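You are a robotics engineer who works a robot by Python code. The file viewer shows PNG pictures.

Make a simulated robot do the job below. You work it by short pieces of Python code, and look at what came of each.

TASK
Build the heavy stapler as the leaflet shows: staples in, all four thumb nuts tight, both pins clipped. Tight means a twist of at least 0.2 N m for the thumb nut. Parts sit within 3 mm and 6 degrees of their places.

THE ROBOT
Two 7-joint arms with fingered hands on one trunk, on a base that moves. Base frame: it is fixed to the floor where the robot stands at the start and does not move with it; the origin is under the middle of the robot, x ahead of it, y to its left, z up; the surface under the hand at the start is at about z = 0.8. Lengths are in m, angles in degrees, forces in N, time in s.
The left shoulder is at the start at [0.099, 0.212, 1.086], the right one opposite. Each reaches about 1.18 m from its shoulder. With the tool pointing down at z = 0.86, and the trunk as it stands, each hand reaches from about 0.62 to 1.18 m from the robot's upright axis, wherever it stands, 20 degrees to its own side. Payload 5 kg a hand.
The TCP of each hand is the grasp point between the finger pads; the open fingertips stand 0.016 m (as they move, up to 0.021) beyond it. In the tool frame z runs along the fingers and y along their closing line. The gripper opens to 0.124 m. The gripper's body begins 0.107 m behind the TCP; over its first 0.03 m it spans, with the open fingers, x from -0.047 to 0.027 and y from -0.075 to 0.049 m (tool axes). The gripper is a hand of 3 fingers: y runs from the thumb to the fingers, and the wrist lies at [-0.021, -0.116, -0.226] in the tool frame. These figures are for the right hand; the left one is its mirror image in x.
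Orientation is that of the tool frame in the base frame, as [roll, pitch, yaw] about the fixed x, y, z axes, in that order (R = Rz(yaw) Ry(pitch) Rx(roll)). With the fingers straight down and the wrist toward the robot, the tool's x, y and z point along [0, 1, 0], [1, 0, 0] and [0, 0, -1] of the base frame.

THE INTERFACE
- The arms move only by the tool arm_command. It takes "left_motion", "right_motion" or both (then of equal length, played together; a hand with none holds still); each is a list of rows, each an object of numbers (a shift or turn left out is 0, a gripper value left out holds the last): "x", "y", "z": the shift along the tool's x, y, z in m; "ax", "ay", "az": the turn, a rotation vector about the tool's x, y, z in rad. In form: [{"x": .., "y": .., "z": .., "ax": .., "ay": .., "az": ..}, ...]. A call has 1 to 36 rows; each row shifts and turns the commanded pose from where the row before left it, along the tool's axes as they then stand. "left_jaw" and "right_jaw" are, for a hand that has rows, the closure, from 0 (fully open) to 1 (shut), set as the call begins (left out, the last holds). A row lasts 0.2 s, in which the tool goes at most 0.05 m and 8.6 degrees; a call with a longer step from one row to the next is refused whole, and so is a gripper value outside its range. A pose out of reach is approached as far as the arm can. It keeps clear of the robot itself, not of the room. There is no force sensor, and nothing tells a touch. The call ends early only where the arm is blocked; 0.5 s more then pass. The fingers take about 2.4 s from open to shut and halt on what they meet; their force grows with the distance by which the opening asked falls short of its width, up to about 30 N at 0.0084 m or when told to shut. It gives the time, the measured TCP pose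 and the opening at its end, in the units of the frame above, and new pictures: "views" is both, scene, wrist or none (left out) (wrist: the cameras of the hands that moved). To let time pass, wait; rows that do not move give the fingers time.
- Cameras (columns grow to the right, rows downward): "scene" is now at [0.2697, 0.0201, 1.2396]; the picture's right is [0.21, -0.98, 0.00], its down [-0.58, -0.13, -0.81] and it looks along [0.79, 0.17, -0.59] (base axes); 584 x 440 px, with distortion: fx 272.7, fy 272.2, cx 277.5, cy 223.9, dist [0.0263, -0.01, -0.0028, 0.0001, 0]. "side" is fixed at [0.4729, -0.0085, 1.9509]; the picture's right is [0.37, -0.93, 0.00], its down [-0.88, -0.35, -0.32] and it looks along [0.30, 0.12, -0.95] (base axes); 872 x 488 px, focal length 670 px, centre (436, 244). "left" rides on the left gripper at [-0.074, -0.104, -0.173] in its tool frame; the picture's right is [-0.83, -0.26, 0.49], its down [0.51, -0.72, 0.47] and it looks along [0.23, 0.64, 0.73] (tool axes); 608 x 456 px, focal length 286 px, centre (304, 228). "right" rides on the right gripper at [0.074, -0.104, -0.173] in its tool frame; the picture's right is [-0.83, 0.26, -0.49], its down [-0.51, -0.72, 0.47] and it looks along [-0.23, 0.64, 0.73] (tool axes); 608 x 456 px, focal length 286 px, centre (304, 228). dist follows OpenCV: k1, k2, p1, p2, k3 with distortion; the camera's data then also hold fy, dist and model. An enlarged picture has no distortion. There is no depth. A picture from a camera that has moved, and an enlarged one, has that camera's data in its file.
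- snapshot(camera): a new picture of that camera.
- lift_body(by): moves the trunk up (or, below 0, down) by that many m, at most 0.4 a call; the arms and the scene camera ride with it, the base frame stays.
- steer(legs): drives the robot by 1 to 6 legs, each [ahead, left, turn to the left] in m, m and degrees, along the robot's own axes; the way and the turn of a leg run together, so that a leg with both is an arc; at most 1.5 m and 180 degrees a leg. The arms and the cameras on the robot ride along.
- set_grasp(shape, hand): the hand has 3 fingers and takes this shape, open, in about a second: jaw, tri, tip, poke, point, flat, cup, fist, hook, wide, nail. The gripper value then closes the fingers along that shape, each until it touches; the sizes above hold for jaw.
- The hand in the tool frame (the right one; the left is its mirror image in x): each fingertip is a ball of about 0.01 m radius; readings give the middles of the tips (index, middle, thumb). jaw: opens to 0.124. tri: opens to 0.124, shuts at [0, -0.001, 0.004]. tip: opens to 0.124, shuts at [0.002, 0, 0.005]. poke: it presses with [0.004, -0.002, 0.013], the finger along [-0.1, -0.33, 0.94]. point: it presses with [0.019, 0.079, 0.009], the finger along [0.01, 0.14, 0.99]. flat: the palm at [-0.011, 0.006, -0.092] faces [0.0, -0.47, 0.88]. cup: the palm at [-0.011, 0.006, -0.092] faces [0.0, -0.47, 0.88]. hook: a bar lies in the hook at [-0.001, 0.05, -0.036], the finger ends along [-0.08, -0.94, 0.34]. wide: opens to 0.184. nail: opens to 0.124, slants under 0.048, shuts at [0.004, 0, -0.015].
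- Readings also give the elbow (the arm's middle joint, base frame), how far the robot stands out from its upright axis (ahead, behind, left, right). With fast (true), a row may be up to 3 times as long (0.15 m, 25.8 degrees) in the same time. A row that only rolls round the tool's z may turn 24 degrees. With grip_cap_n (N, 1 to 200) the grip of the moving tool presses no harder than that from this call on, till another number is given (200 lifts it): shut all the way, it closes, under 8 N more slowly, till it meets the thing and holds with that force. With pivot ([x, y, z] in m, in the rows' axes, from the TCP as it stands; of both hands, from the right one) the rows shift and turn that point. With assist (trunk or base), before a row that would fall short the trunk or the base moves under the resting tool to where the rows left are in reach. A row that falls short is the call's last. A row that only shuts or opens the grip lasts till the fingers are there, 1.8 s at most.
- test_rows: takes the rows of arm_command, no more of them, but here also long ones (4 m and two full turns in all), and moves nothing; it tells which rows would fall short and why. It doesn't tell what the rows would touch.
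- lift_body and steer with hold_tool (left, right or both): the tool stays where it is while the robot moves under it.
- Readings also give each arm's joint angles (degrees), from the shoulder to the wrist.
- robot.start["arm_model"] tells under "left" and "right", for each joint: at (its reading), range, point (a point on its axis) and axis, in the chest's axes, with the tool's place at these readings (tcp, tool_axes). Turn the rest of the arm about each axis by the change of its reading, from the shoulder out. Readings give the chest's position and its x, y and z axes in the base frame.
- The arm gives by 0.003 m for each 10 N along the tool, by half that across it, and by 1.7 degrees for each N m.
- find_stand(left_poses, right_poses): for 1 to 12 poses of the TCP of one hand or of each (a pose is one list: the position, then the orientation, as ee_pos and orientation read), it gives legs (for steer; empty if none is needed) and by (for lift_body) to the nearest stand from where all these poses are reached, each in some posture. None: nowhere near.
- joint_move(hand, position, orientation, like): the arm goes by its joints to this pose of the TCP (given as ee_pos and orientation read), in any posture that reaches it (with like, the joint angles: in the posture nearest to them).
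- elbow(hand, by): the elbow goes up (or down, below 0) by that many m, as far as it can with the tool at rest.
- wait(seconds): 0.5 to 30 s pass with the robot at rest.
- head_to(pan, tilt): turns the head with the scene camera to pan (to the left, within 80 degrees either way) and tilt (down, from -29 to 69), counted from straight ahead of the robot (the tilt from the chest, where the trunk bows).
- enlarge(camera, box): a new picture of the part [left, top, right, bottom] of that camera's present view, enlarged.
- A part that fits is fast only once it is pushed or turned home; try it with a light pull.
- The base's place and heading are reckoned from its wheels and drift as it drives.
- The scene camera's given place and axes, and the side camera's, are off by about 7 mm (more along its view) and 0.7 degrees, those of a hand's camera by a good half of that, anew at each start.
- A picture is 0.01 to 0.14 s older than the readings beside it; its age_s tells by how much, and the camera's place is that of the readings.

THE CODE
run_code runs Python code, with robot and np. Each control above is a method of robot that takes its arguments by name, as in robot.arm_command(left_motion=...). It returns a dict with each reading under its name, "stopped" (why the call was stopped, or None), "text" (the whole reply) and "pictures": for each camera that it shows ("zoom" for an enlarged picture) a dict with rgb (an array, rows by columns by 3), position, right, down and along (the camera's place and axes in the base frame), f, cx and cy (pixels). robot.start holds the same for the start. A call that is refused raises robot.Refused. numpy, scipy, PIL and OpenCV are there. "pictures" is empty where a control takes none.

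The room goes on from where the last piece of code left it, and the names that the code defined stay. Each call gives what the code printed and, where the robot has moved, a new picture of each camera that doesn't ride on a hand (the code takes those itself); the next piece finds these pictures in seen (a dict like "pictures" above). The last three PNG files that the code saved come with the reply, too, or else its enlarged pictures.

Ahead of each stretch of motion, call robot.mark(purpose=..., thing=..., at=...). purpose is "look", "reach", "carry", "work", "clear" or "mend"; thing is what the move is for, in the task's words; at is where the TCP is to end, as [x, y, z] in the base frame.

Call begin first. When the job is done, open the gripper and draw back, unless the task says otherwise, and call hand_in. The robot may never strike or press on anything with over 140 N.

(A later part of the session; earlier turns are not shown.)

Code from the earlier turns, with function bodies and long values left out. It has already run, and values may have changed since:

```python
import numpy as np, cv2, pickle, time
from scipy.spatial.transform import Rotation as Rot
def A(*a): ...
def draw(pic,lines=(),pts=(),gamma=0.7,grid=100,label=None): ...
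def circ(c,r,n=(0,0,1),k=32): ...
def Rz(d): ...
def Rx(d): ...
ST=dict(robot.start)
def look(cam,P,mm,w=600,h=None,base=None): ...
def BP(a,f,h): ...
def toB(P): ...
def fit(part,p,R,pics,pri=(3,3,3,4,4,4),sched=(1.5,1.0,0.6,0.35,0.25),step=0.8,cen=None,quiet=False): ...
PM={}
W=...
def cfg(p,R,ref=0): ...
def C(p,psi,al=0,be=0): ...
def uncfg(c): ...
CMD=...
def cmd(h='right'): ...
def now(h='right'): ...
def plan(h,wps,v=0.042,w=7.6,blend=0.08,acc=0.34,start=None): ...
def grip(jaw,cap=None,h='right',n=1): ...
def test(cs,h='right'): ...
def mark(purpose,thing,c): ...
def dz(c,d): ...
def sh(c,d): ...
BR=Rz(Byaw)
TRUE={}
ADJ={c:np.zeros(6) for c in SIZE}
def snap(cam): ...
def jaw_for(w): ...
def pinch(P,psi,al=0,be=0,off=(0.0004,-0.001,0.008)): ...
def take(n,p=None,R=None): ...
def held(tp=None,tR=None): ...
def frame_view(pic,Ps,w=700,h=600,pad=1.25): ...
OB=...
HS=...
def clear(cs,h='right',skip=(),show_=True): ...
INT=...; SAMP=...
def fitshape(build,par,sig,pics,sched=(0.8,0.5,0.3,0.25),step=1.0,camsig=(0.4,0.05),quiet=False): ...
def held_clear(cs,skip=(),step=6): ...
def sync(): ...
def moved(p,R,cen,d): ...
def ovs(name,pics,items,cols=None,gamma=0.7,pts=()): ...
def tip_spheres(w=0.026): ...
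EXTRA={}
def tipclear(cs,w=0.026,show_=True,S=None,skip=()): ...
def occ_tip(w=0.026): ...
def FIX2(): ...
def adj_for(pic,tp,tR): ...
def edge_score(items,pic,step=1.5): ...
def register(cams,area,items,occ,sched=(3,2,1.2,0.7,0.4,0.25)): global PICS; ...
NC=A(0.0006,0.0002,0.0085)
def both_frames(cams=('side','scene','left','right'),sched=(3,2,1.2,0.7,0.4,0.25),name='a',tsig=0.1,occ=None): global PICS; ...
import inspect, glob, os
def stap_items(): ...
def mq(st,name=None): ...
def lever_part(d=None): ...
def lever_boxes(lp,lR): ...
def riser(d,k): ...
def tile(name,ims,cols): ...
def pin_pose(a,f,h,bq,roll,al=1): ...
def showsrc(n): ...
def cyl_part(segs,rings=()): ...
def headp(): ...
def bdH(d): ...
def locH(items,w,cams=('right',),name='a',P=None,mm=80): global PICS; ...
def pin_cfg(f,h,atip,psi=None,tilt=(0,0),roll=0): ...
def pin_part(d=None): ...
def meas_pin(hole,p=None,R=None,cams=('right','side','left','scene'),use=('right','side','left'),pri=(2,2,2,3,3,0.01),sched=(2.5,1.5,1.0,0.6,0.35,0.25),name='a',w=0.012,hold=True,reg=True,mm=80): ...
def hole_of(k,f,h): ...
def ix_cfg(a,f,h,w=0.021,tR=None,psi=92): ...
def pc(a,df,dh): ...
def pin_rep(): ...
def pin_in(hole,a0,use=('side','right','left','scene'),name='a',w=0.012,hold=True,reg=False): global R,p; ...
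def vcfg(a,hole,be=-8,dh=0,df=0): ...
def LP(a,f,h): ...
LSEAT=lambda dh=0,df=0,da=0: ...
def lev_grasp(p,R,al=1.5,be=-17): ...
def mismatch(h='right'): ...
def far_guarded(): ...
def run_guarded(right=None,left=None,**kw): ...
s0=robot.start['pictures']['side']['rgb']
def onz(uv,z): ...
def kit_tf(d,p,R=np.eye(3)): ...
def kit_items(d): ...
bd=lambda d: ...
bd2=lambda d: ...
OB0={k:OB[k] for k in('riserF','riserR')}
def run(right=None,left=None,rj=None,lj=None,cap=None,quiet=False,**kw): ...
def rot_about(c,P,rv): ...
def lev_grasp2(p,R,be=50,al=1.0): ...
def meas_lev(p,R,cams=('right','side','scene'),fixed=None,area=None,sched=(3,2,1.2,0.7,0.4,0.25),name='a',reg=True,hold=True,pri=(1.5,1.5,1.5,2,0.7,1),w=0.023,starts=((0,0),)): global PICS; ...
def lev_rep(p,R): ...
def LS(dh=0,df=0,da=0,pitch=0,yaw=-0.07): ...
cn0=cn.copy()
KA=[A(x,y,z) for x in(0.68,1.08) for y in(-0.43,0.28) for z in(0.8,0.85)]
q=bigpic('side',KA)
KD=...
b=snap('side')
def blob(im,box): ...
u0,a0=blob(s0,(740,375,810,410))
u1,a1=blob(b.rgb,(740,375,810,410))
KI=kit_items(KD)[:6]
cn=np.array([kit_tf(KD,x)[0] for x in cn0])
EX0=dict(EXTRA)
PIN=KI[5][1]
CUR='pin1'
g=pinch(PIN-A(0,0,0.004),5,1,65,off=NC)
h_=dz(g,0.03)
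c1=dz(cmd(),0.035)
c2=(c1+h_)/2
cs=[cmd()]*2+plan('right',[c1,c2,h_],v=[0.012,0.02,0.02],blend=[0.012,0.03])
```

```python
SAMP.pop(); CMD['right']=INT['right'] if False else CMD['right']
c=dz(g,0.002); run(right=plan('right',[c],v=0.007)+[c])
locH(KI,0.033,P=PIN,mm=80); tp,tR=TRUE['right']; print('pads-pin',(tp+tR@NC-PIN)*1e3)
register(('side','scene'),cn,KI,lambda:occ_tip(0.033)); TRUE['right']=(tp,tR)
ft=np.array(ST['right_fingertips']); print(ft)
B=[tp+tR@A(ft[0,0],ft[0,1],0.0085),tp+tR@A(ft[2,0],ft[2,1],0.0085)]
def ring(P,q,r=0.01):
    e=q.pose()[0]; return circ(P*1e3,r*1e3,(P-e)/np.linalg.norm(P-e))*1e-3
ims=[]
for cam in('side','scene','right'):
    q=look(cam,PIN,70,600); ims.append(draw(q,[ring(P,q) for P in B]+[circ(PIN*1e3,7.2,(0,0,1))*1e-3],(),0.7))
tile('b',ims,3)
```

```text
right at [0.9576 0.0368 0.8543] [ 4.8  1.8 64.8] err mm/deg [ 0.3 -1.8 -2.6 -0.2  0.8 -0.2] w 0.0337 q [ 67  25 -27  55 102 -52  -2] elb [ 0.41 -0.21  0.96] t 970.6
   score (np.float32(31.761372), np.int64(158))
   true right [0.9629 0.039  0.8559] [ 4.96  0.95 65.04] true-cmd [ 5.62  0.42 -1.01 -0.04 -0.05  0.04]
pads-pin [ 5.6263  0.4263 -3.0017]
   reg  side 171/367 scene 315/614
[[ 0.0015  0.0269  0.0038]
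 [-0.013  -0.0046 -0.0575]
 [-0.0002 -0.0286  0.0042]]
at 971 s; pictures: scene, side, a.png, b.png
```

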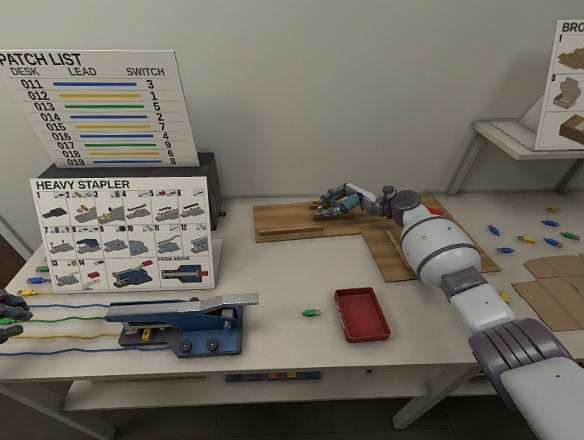

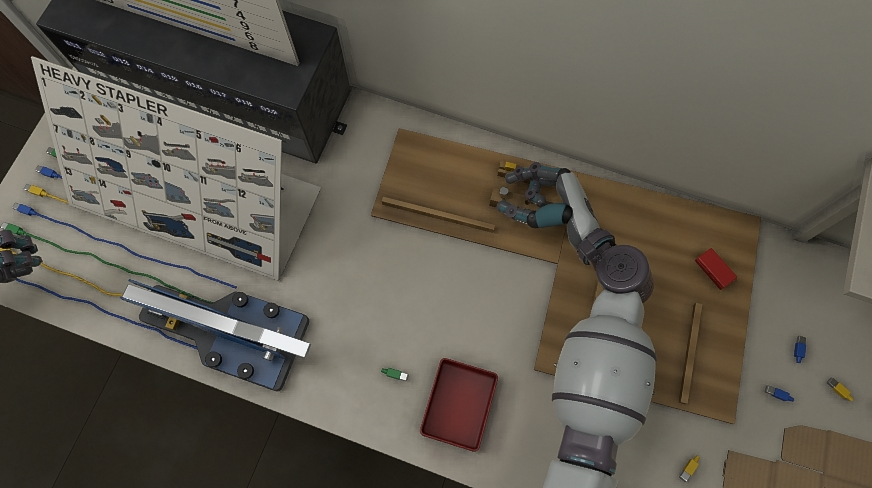

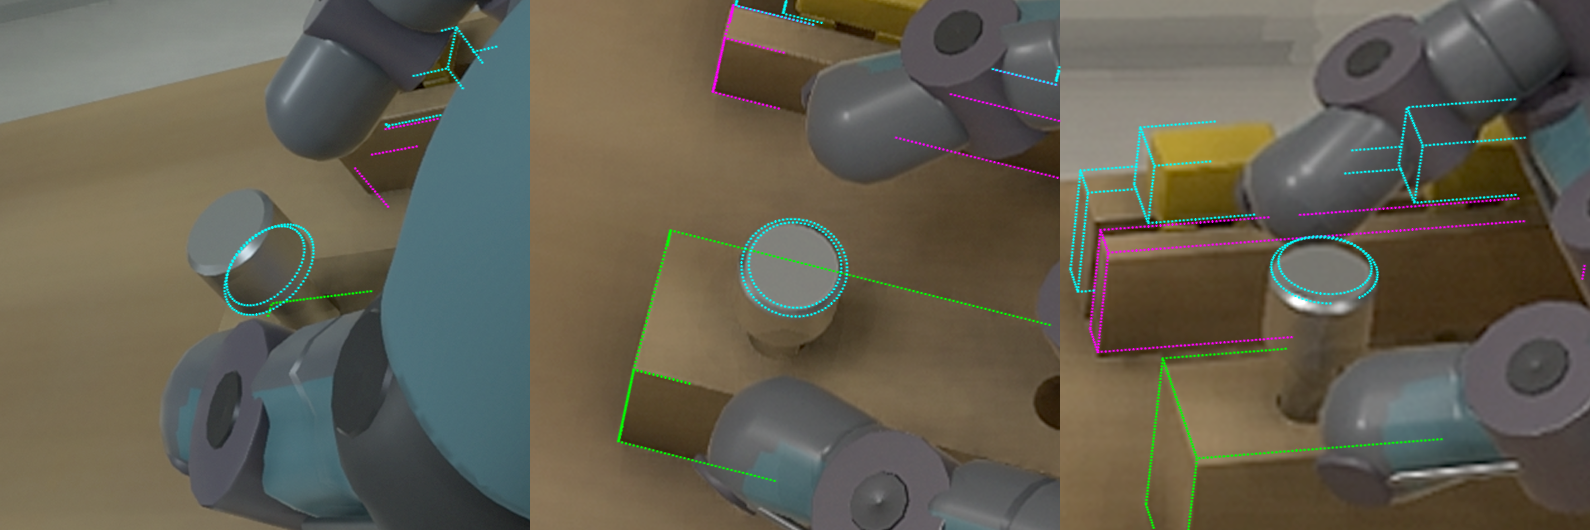

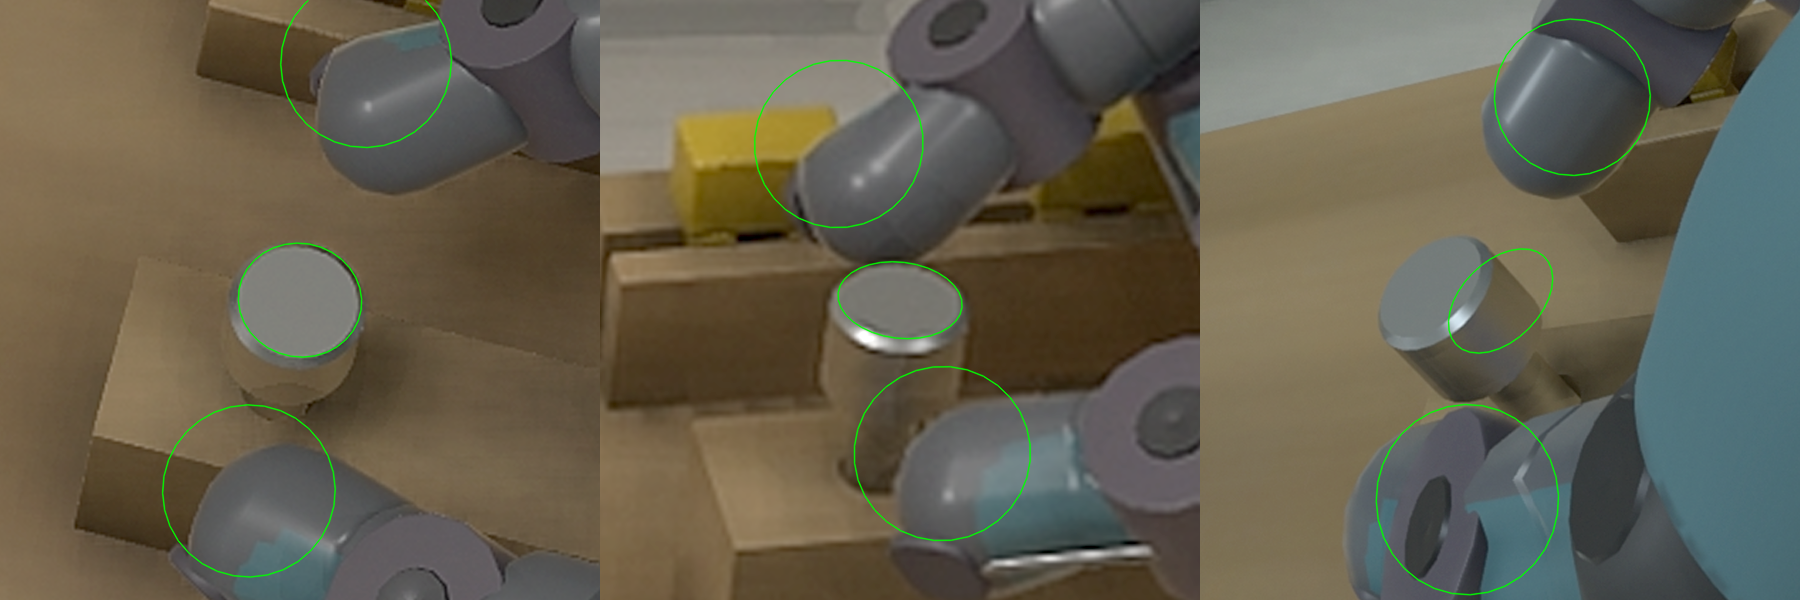

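```python
qs=look('side',PIN,70,600); qc=look('scene',PIN,70,600)
def tri2(obs):
    M=np.zeros((3,3)); v=np.zeros(3); rays=[]
    for q,uv in obs:
        o,d=q.ray(np.array(uv,float)); d=d/np.linalg.norm(d); Pm=np.eye(3)-np.outer(d,d); M+=Pm; v+=Pm@o; rays.append((o,Pm))
    X=np.linalg.solve(M,v); return X,max(np.linalg.norm(Pm@(X-o)) for o,Pm in rays)*1e3
ix,e1=tri2([(qs,(393,118)),(qc,(279,185))]); th,e2=tri2([(qs,(273,529)),(qc,(382,491))]); ph,e3=tri2([(qs,(298,302)),(qc,(299,301))])
print((ix-ph)*1e3,e1,(th-ph)*1e3,e2,(ph-PIN)*1e3,e3); print('mid',((ix+th)/2-ph)*1e3)
tp,tR=uncfg(cmd()); print('cmd pads',(tp+tR@NC-ph)*1e3)
ADJ['right']=adj_for(snap('right'),tp+(ix+th)/2-(tp+tR@NC),tR); q=look('right',PIN,70,600); tile('b',[draw(q,[circ(ph*1e3,7.0,(0,0,1))*1e-3,ring(ix,q,0.009),ring(th,q)],(),0.7)],1)
```

```text
[28.6053 -1.9917 -5.1614] 0.26584475201209445 [-24.737   -6.9403  -8.0263] 0.3628004952355573 [-0.369   0.1511  0.132 ] 0.02838165455704822
mid [ 1.9342 -4.466  -6.5939]
cmd pads [ 0.369  -0.1511 -2.132 ]
at 971 s; pictures: b.png
```

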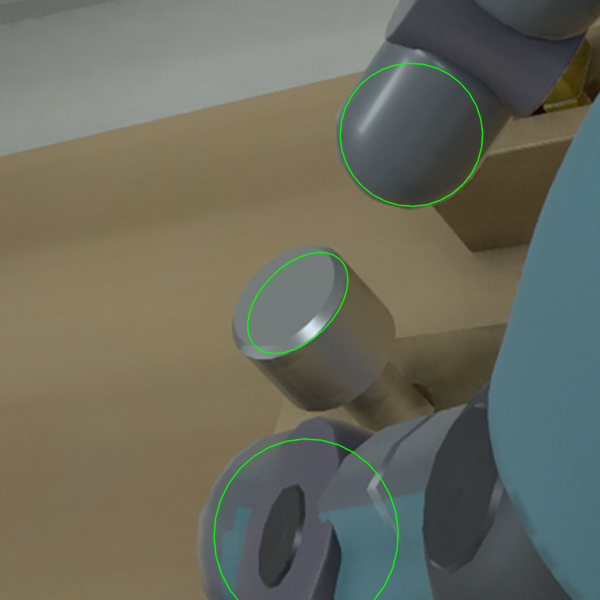

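```python
tp,tR=uncfg(cmd()); d=(ix+th)/2-(tp+tR@NC)+A(0,0.0005,0); TRUE['right']=(tp+d,tR); sync()
g=pinch(ph-A(0,0,0.0038),5,0.5,65,off=NC); print(g-cmd())
run(right=plan('right',[g],v=0.003)+[g],rj=jaw_for(0.024))
qs=look('side',PIN,70,600); qc=look('scene',PIN,70,600); tp,tR=uncfg(cmd()); ft=np.array(ST['right_fingertips']); B=[tp+tR@A(ft[0,0],ft[0,1],0.008),tp+tR@A(ft[2,0],ft[2,1],0.008)]
ADJ['right']=adj_for(snap('right'),tp,tR)
tile('b',[draw(q,[ring(B[0],q,0.009),ring(B[1],q),circ(ph*1e3,7.0,(0,0,1))*1e-3],(),0.7) for q in(qs,qc,look('right',PIN,70,600))],3)
```

```text
[-0.0019  0.004   0.0028  0.     -0.5     0.    ]
right at [0.9573 0.0401 0.8574] [ 4.8  1.4 64.7] err mm/deg [ 0.3  1.4  2.1 -0.2  0.9 -0.3] w 0.0241 q [ 66  26 -27  56 102 -51  -1] elb [ 0.41 -0.21  0.96] t 971.7
at 972 s; pictures: scene, side, b.png
```

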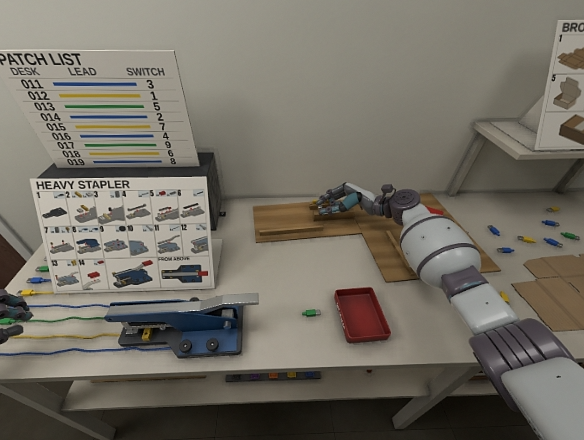

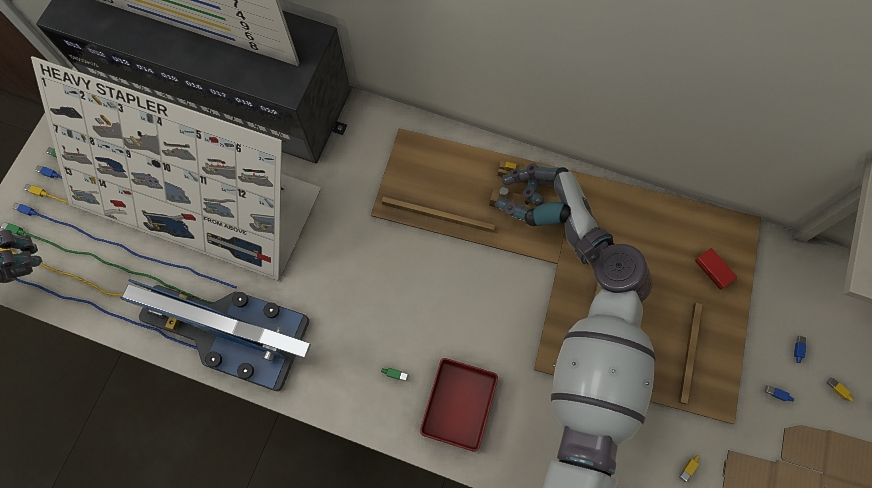

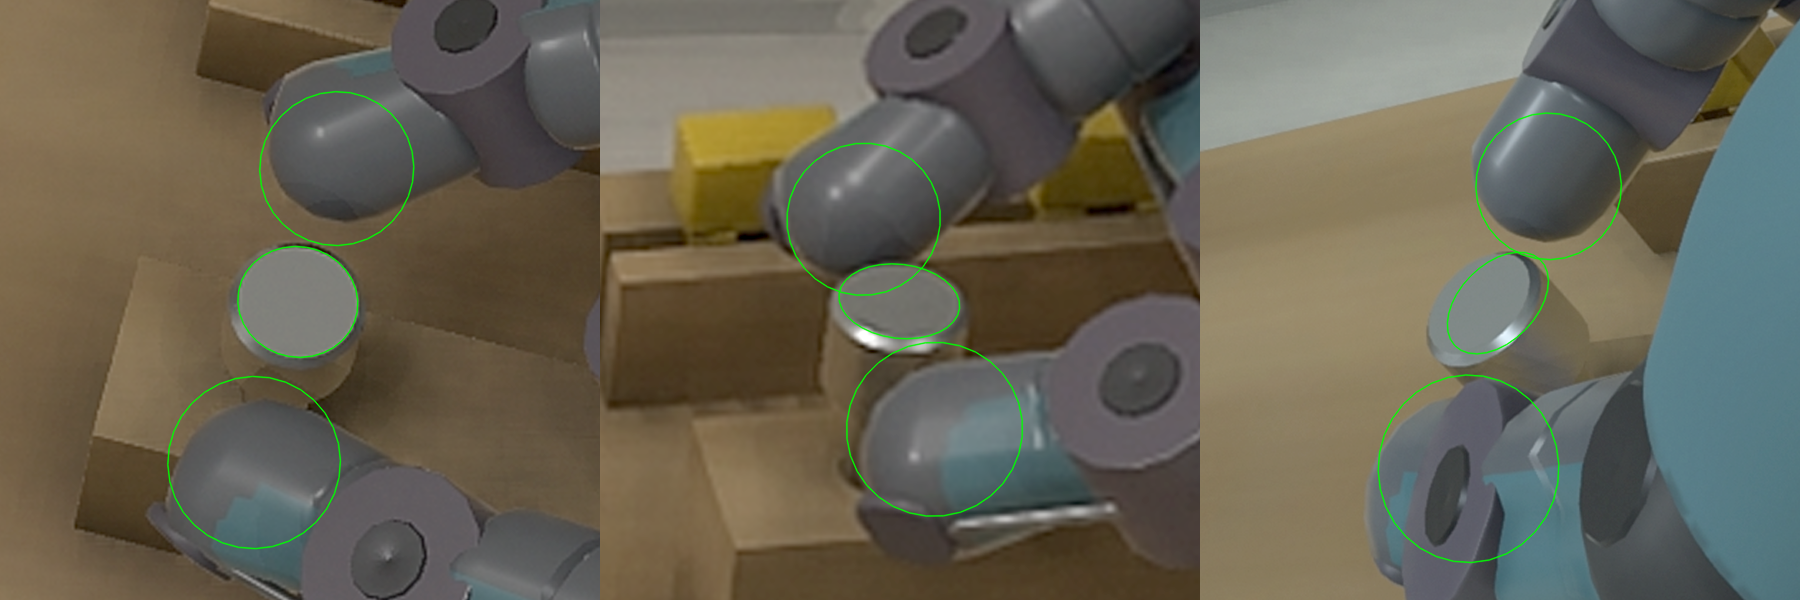

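```python
grip(1.0,cap=12,n=3); TRUE['right']=uncfg(cmd())
W[CUR]=(ph,Rx(180)); take(CUR); PM[CUR]=PM['pin']
HF=(83.55,78.2)
ce=pin_cfg(*HF,-26); print(ce); print('left cam',snap('left').pose()[0],ST['left_ee_pos'],ST['left_elbow'])
c0=cmd(); c1=dz(c0,0.055); c2=C(0.80,0.13,0.99,30,1,40) if False else A(0.80,0.13,0.99,30,1,38); c3=A(0.60,0.36,1.0,72,1,-5); c4=sh(ce,BR@A(-0.006,-0.02,0.05))
cs=plan('right',[c1,c2,c3,c4,ce],v=[0.009,0.035,0.04,0.035,0.015],blend=[0.008,0.08,0.08,0.03]); print(len(cs)); clear(cs[7:]); held_clear(cs[7:]); test(cs)
lc=snap('left').pose()[0]; lp,lR=uncfg(now('left'))
LSP=[(lp+lR@(A(*t)*A(-1,1,1)),r) for t,r in HS]+[(lp,0.03)]
def left_clear(cs,w=0.02):
    return min((round(float(np.linalg.norm(uncfg(c)[0]+uncfg(c)[1]@t-X)-r-r2),3),n,k) for k,c in enumerate(cs) for t,r,n in tip_spheres(w) for X,r2 in LSP)
print(left_clear(cs))
```

```text
right at [0.9572 0.0401 0.8575] [ 4.8  1.4 64.6] err mm/deg [ 0.2  1.4  2.2 -0.2  0.9 -0.4] w 0.0103 q [ 67  26 -27  56 102 -52  -1] elb [ 0.41 -0.21  0.96] t 973.8
   tips [[3.3, 13.6, 6.3], [-12.2, -4.4, -67.6], [-0.3, -16.4, 2.7]]
[  0.4696   0.5429   0.897   93.2246   1.     -25.0087]
left cam [0.3251 0.8176 0.9402] [0.5261, 0.7314, 0.8957] [0.044, 0.6272, 0.8429]
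31
   clear {'magazine': (0.056, 'tip', 23), 'frameFseat': (0.06, 'tip', 15), 'lever': (0.035, 'tip', 16), 'frameNseat': (0.049, 'tip', 23)} q [ 83   3 -86 116  31 -72   8] ikerr 0.0
   held clear {'table': (0.074, 0), 'magazine': (0.019, 23), 'frameFseat': (0.037, 23), 'lever': (0.012, 23), 'frameNseat': (0.009, 23)}
31 rows: every row is in reach
right fingertips at the last pose, as now bent (base frame): [[0.465, 0.561, 0.891], [0.449, 0.541, 0.964], [0.469, 0.531, 0.894]]
(0.128, 'ix dip', 30)
at 974 s; pictures: scene, side
```

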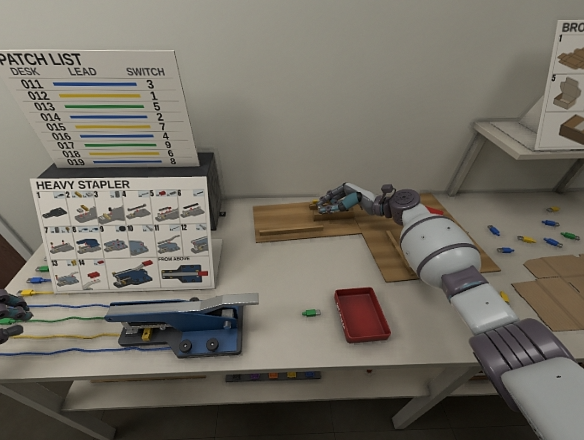

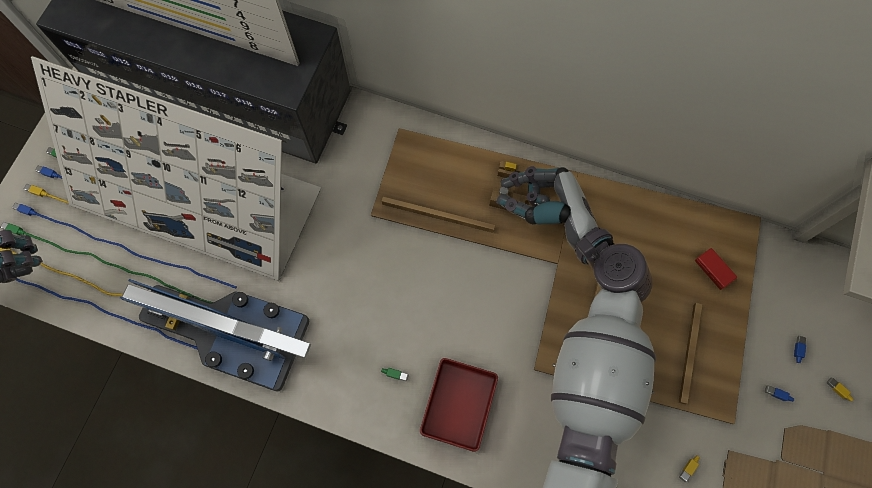

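```python
mark('carry','front pin',pin_cfg(*HF,27))
run(right=plan('right',[c1],v=0.009)); TRUE['right']=uncfg(cmd()); print(ST['right_fingertips'])
p,R=held(); ovs('b',[look(c,p+R@A(0,0,0.02),90,600) for c in('side','scene','right')],[(PM['pin'],p,R)],cols=3)
```

```text
right at [0.9554 0.0399 0.9114] [ 4.8  1.4 64.6] err mm/deg [-1.5  1.2  1.1 -0.2  0.9 -0.4] w 0.0103 q [ 68  28 -28  63  99 -52   7] elb [ 0.41 -0.22  0.98] t 975.6
[[0.0033, 0.0136, 0.0063], [-0.0135, -0.0028, -0.0709], [-0.0003, -0.0164, 0.0027]]
at 976 s; pictures: scene, side, b.png
```

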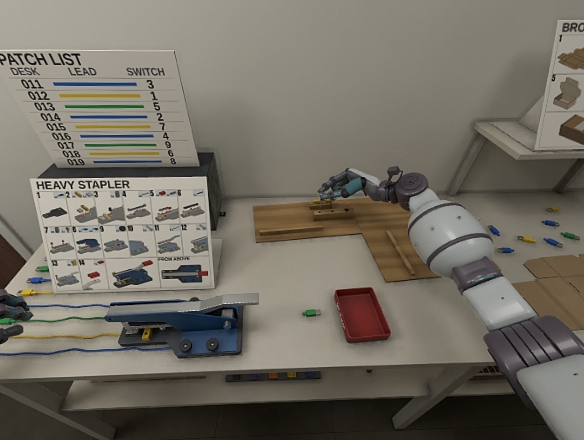

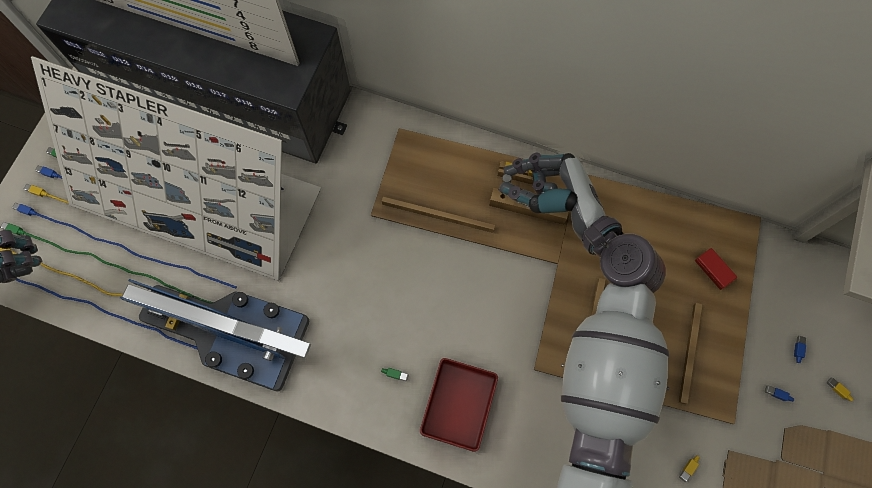

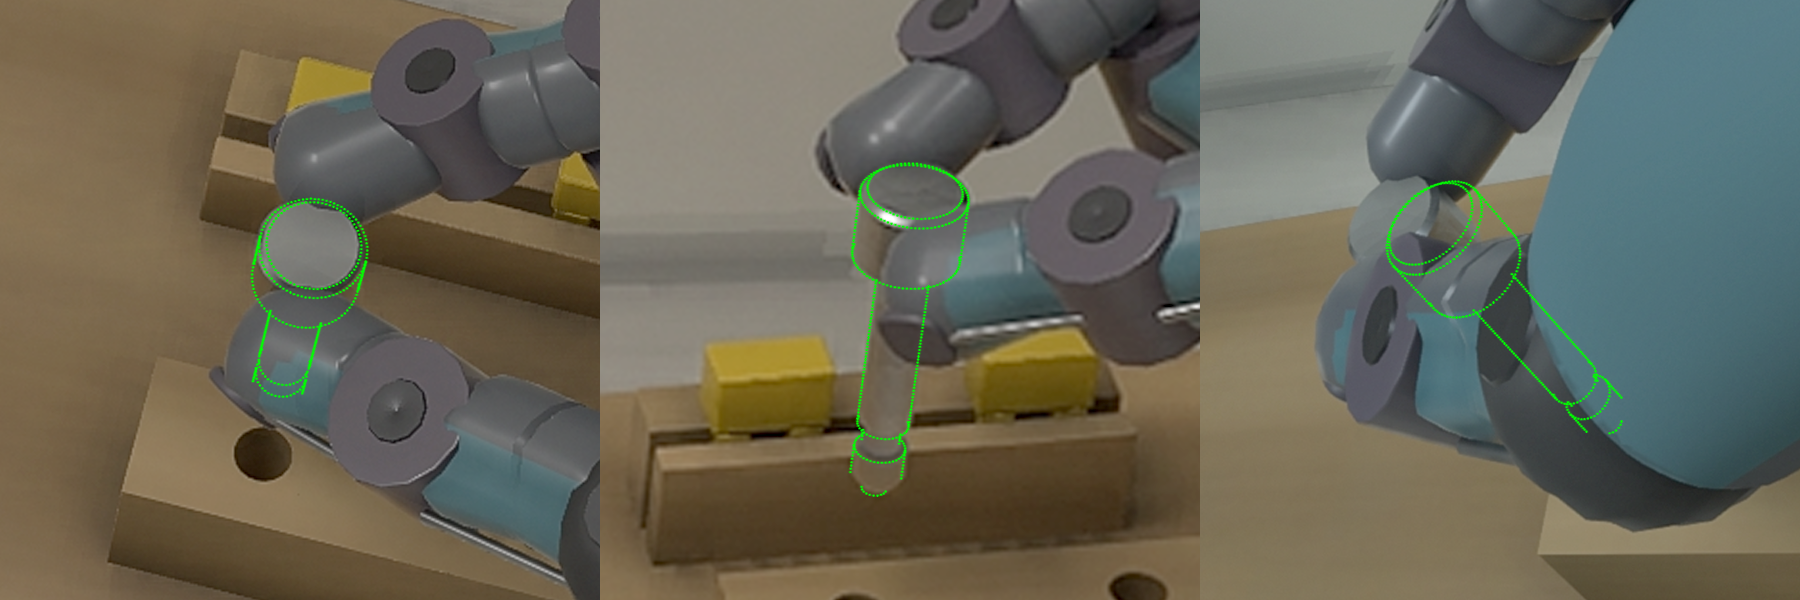

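```python
ce=pin_cfg(*HF,-29); c4=sh(ce,BR@A(-0.008,-0.02,0.05))
cs=plan('right',[c2,c3,c4,ce],v=[0.035,0.04,0.035,0.015],blend=[0.08,0.08,0.03])+[ce]
run(right=cs); TRUE['right']=uncfg(cmd()); occ_tip(0.016)
p,R=held(); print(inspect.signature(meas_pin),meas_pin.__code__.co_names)
ADJ['right']=adj_for(snap('right'),*uncfg(cmd()))
ovs('b',[look(c,BP(-45,*HF),120,600) for c in('side','scene','right','left')],[(PM['pin'],p,R)]+FIX2()[:2],cols=2)
```

```text
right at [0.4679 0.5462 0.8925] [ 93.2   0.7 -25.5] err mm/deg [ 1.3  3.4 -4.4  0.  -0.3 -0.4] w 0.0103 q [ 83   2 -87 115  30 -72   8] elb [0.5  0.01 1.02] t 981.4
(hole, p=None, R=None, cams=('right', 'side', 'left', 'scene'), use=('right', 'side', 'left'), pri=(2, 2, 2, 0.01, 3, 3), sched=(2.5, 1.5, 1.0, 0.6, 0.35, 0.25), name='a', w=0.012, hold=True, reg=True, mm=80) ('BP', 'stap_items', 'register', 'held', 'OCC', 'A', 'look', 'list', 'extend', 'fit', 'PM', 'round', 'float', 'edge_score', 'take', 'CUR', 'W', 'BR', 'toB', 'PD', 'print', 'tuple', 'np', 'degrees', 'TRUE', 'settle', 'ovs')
at 981 s; pictures: scene, side, b.png
```

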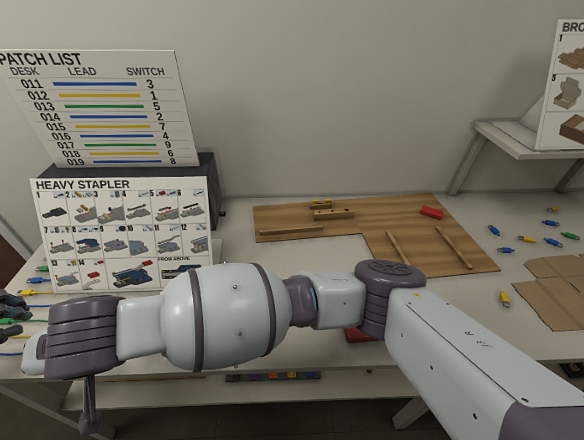

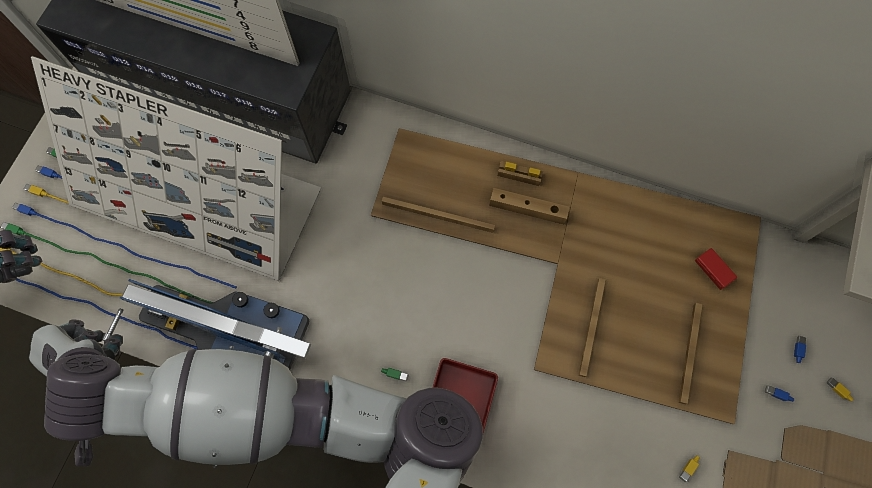

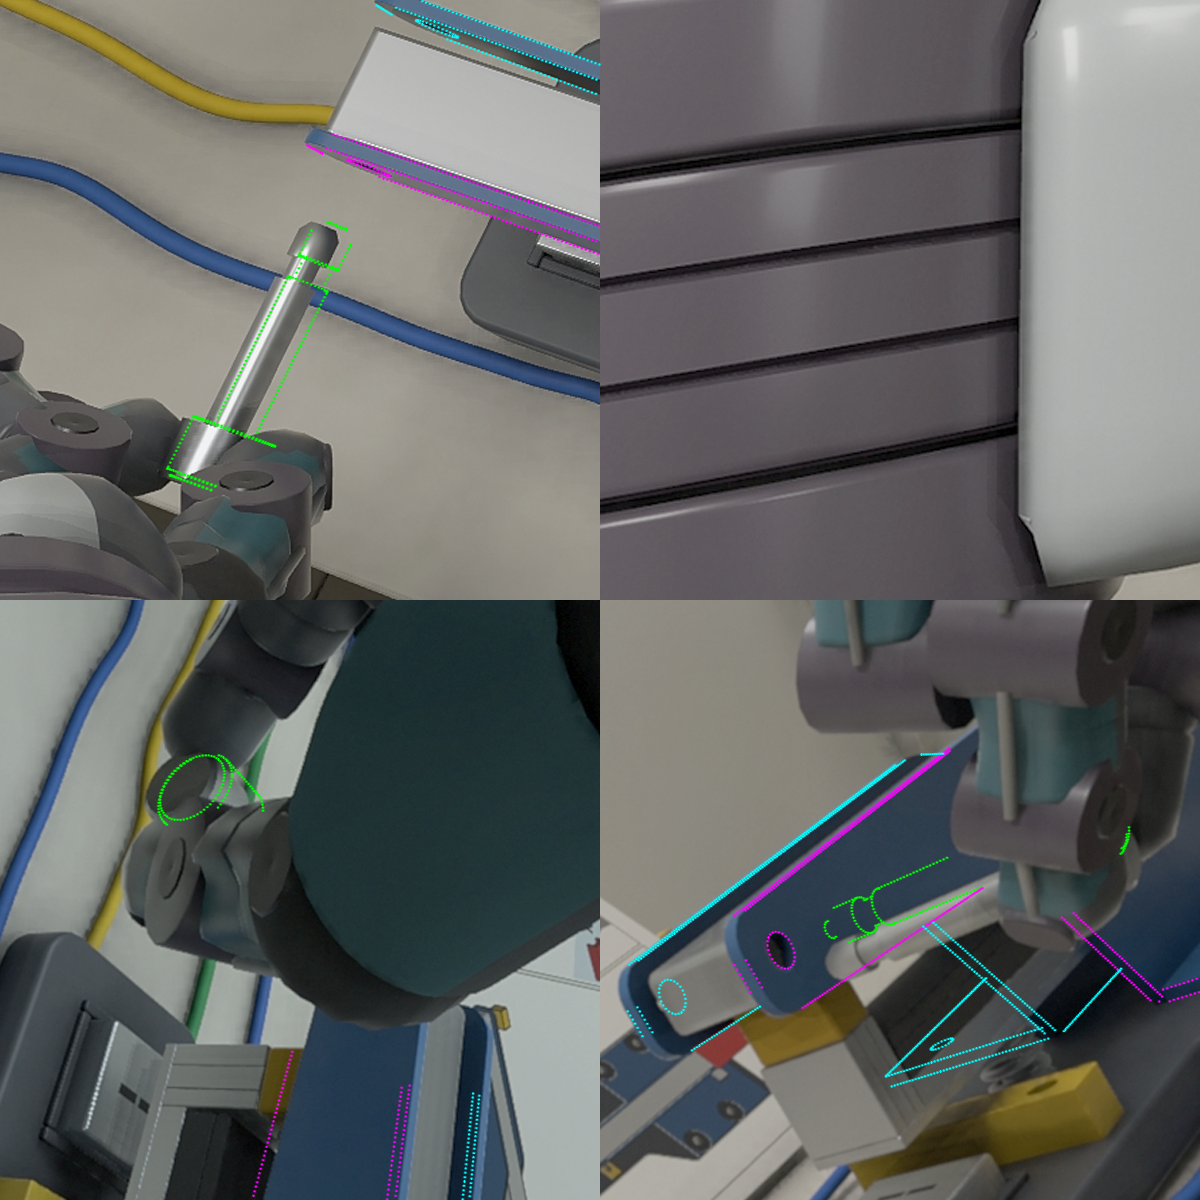

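```python
_stap0=stap_items
def stap_items(): return _stap0()+[(PM['lever'],*W['lever'])]
p,R=held(); p=p+BR@A(0,0.003,-0.0065)
r=meas_pin(HF,p,R,cams=('right','side','left'),use=('side','left'))
```

```text
reg  right 430/1898 side 736/2024 left 745/1608
   tip a -29.20 df 6.45 dh -6.12 | head a -84.96 df 1.31 dh -6.46 | tilt f,h [5.26 0.35] head in tool [ 0.1 -1.6 13.6] [190, 143]
   true right [0.466  0.5462 0.8949] [ 93.55   1.19 -25.03] true-cmd [-0.57  3.42 -2.03  0.33  0.19 -0.02]
at 981 s; pictures: a.png
```

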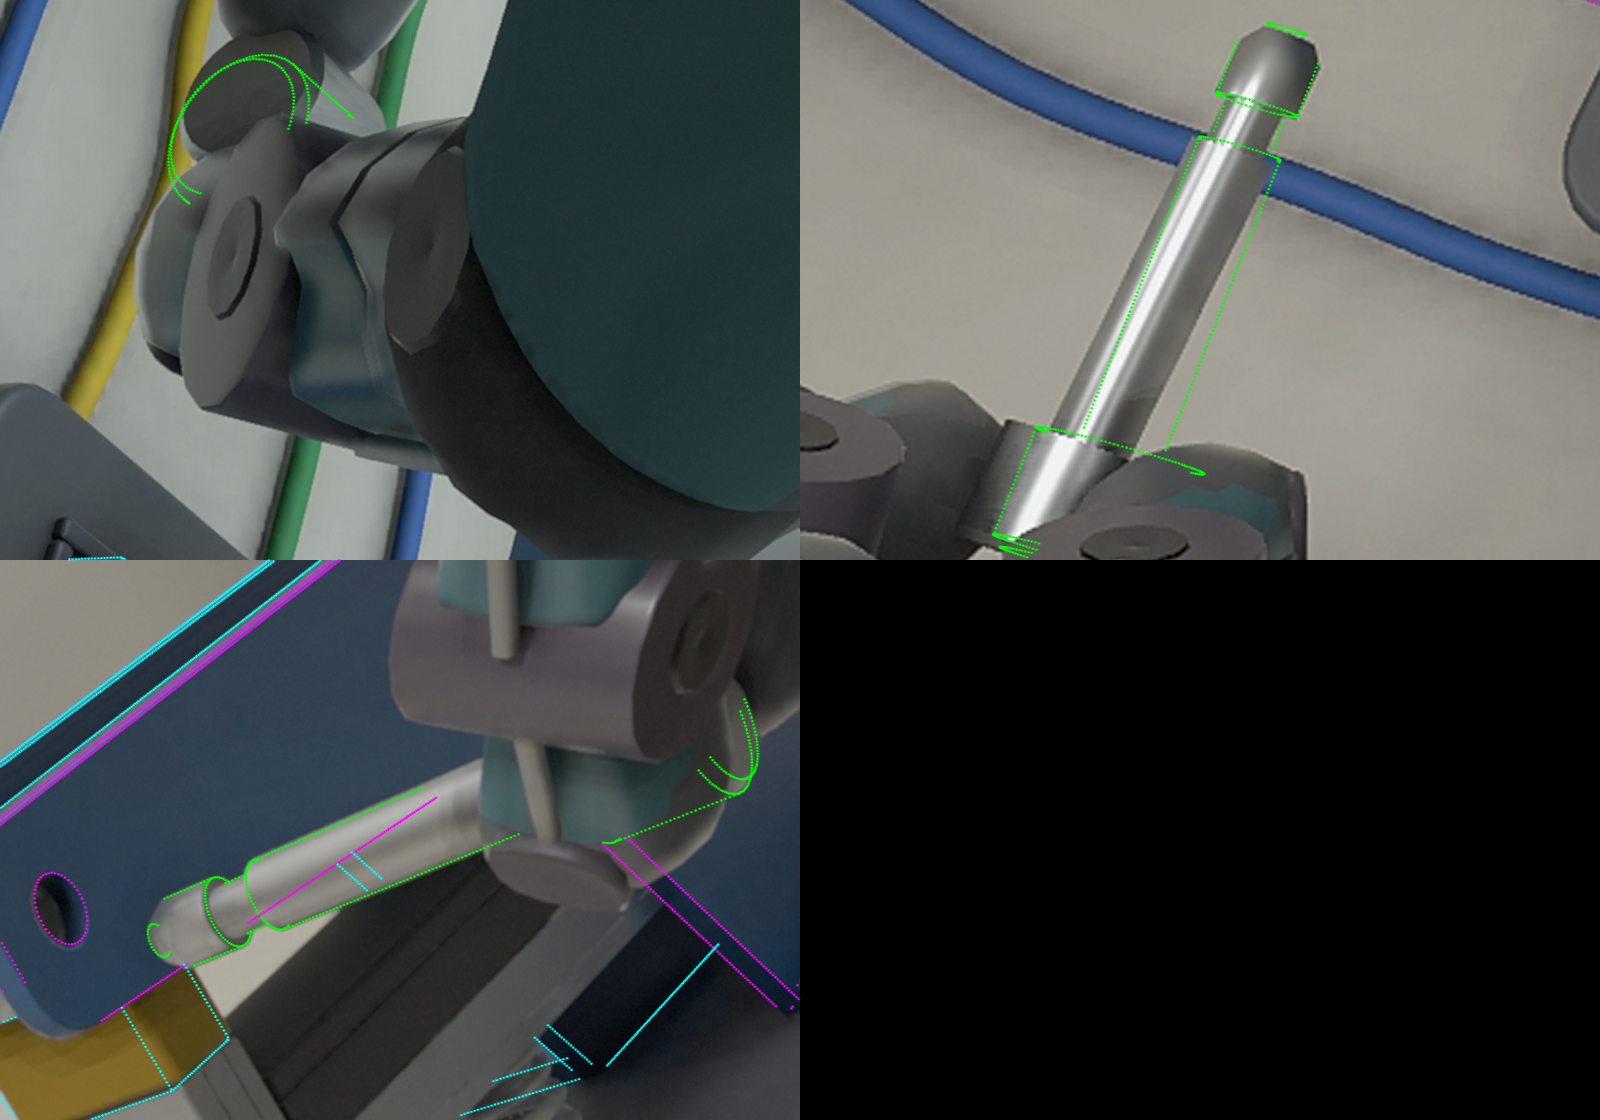

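```python
p,R=W[CUR]; tipP=p+R@A(0,0,0.056); R=Rz(-4.3)@R; p=tipP-R@A(0,0,0.056)
r=meas_pin(HF,p,R,cams=('right','side','left'),use=('side','left'),sched=(1.0,0.6,0.35,0.25),pri=(1,1,1,0.01,1.5,1.5))
```

```text
reg  right 431/1898 side 740/2025 left 749/1608
   tip a -29.51 df 5.93 dh -5.96 | head a -85.51 df 5.44 dh -6.52 | tilt f,h [0.5  0.57] head in tool [ 0.6  2.1 13.5] [305, 140]
   true right [0.466  0.5462 0.8949] [ 93.55   1.2  -25.02] true-cmd [-0.55  3.41 -2.02  0.33  0.2  -0.01]
at 981 s; pictures: a.png
```

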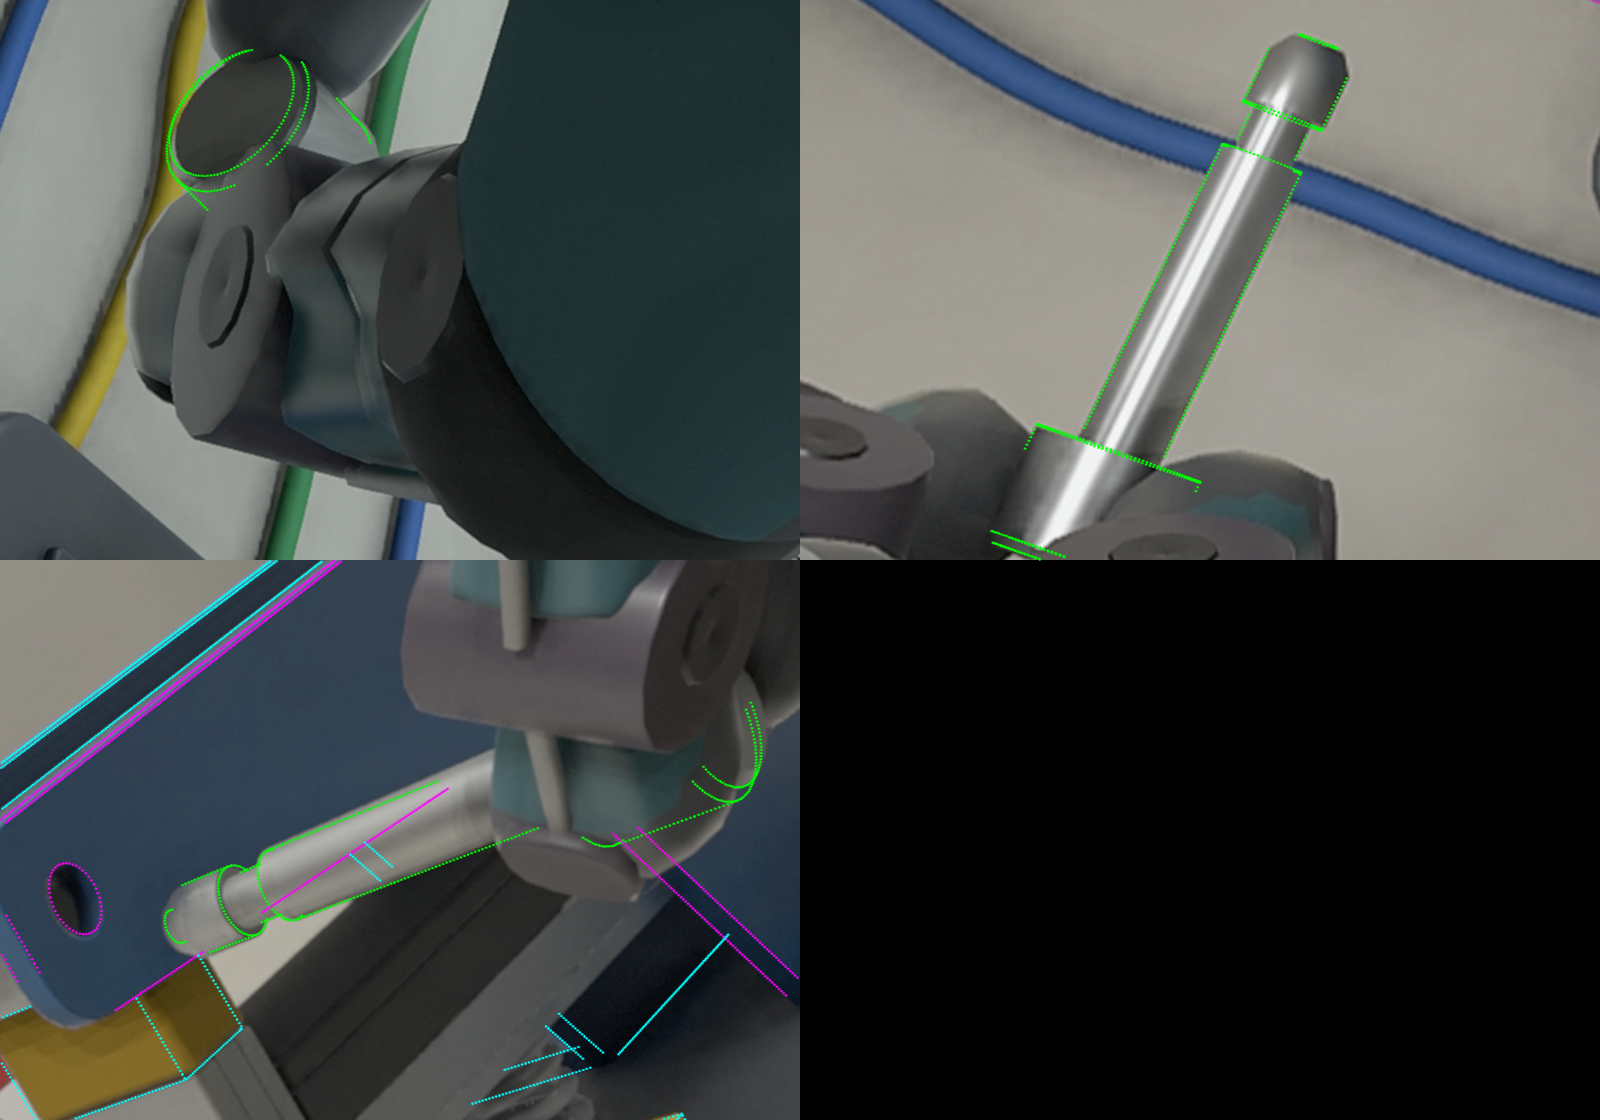

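```python
def pin_move(atip,df=0,dh=0,level=True):
    p,R=W[CUR]; tip=p+R@A(0,0,0.056); ax=R[:,2]; v=np.cross(ax,BR[:,0]) if level else np.zeros(3)
    c=cmd(); tp,tR=uncfg(c); Q=Rot.from_rotvec(v).as_matrix(); tipc=tp+(tip-PT0); tgt=BP(atip,HF[0]+df,HF[1]+dh)
    c2=cfg(tipc+(tgt-tip)+Q@(tp-tipc),Q@tR,c[3]); PRED[:]=[tgt-Q@R@A(0,0,0.056),Q@R]; return c2
PRED=[]; HP=A(0.7,-0.9,8.0)*1e-3
def mpin(p,R,sched=(1.5,1.0,0.6,0.35,0.25),name='a'):
    global PT0
    tp,tR=uncfg(cmd()); PT0=p+R@A(0,0,0.004)-tR@NC; TRUE['right']=(PT0,tR); occ_tip(0.012)
    NP=[look(c,p+R@A(0,0,0.035),90,800) for c in('side','left')]
    p,R=fit(PM['pin'],p,R,NP,pri=(1,1,1,0.01,1.5,1.5),sched=sched,cen=A(0,0,30)) if False else mfit(p,R,NP,sched)
    W[CUR]=(p,R); PT0=p+R@A(0,0,0.004)-tR@NC; TRUE['right']=(PT0,tR); tip=toB(p+R@A(0,0,0.056)); hd=toB(p); ax=R[:,2]@BR
    print('   tip a %.2f df %.2f dh %.2f | head a %.2f df %.2f dh %.2f | tilt'%(tip[0],tip[1]-HF[0],tip[2]-HF[1],hd[0],hd[1]-HF[0],hd[2]-HF[1]),np.round(np.degrees(ax[1:]),2),'t-c',np.round((PT0-tp)@BR*1e3,1),[int(edge_score([(PM['pin'],p,R)],q,0.5)[0]) for q in NP])
    if name: ovs(name,NP,[(PM['pin'],p,R)]+FIX2()[:2]+[(PM['lever'],*W['lever'])],cols=2)
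def mfit(p,R,NP,sched):
    fx=FIX2()[:2]+[(PM['lever'],*W['lever'])]
    bd=lambda d:[(PM['pin'],*moved(p,R,(0,0,28),dict(d,rx=0)))]+fx
    o,ad=fitshape(bd,dict(x=0.,y=0.,z=0.,ry=0.,rz=0.),dict(x=1.5,y=1,z=1,ry=1.2,rz=1.2),NP,sched=sched,step=0.5,camsig=[(0.1,0.005),(0.2,0.02)],quiet=True)
    for q,a in zip(NP,ad): q.adj=a
    return bd(o)[0][1:]
mpin(*W[CUR],name=None)
c=pin_move(-18.5); print(c-cmd()); run(right=plan('right',[c],v=0.004)+[c]); mpin(*PRED)
```

```text
tip a -29.41 df 6.18 dh -5.79 | head a -85.37 df 4.39 dh -6.89 | tilt [1.83 1.13] t-c [-0.2  4.5 -6.8] [252, 121]
[ 0.0112 -0.0039  0.0069 -1.8525 -0.0084  1.1312]
right at [0.4795 0.5424 0.9001] [ 91.3   1.  -24.6] err mm/deg [ 1.7  3.5 -3.8 -0.   0.  -0.7] w 0.0110 q [ 83   2 -86 115  31 -73   9] elb [0.5  0.   1.02] t 983.0
   tip a -19.19 df 0.68 dh 0.11 | head a -75.18 df 0.83 dh 0.57 | tilt [-0.15 -0.47] t-c [-0.9  5.3 -6.3] [208, 119]
at 983 s; pictures: scene, side, a.png
```

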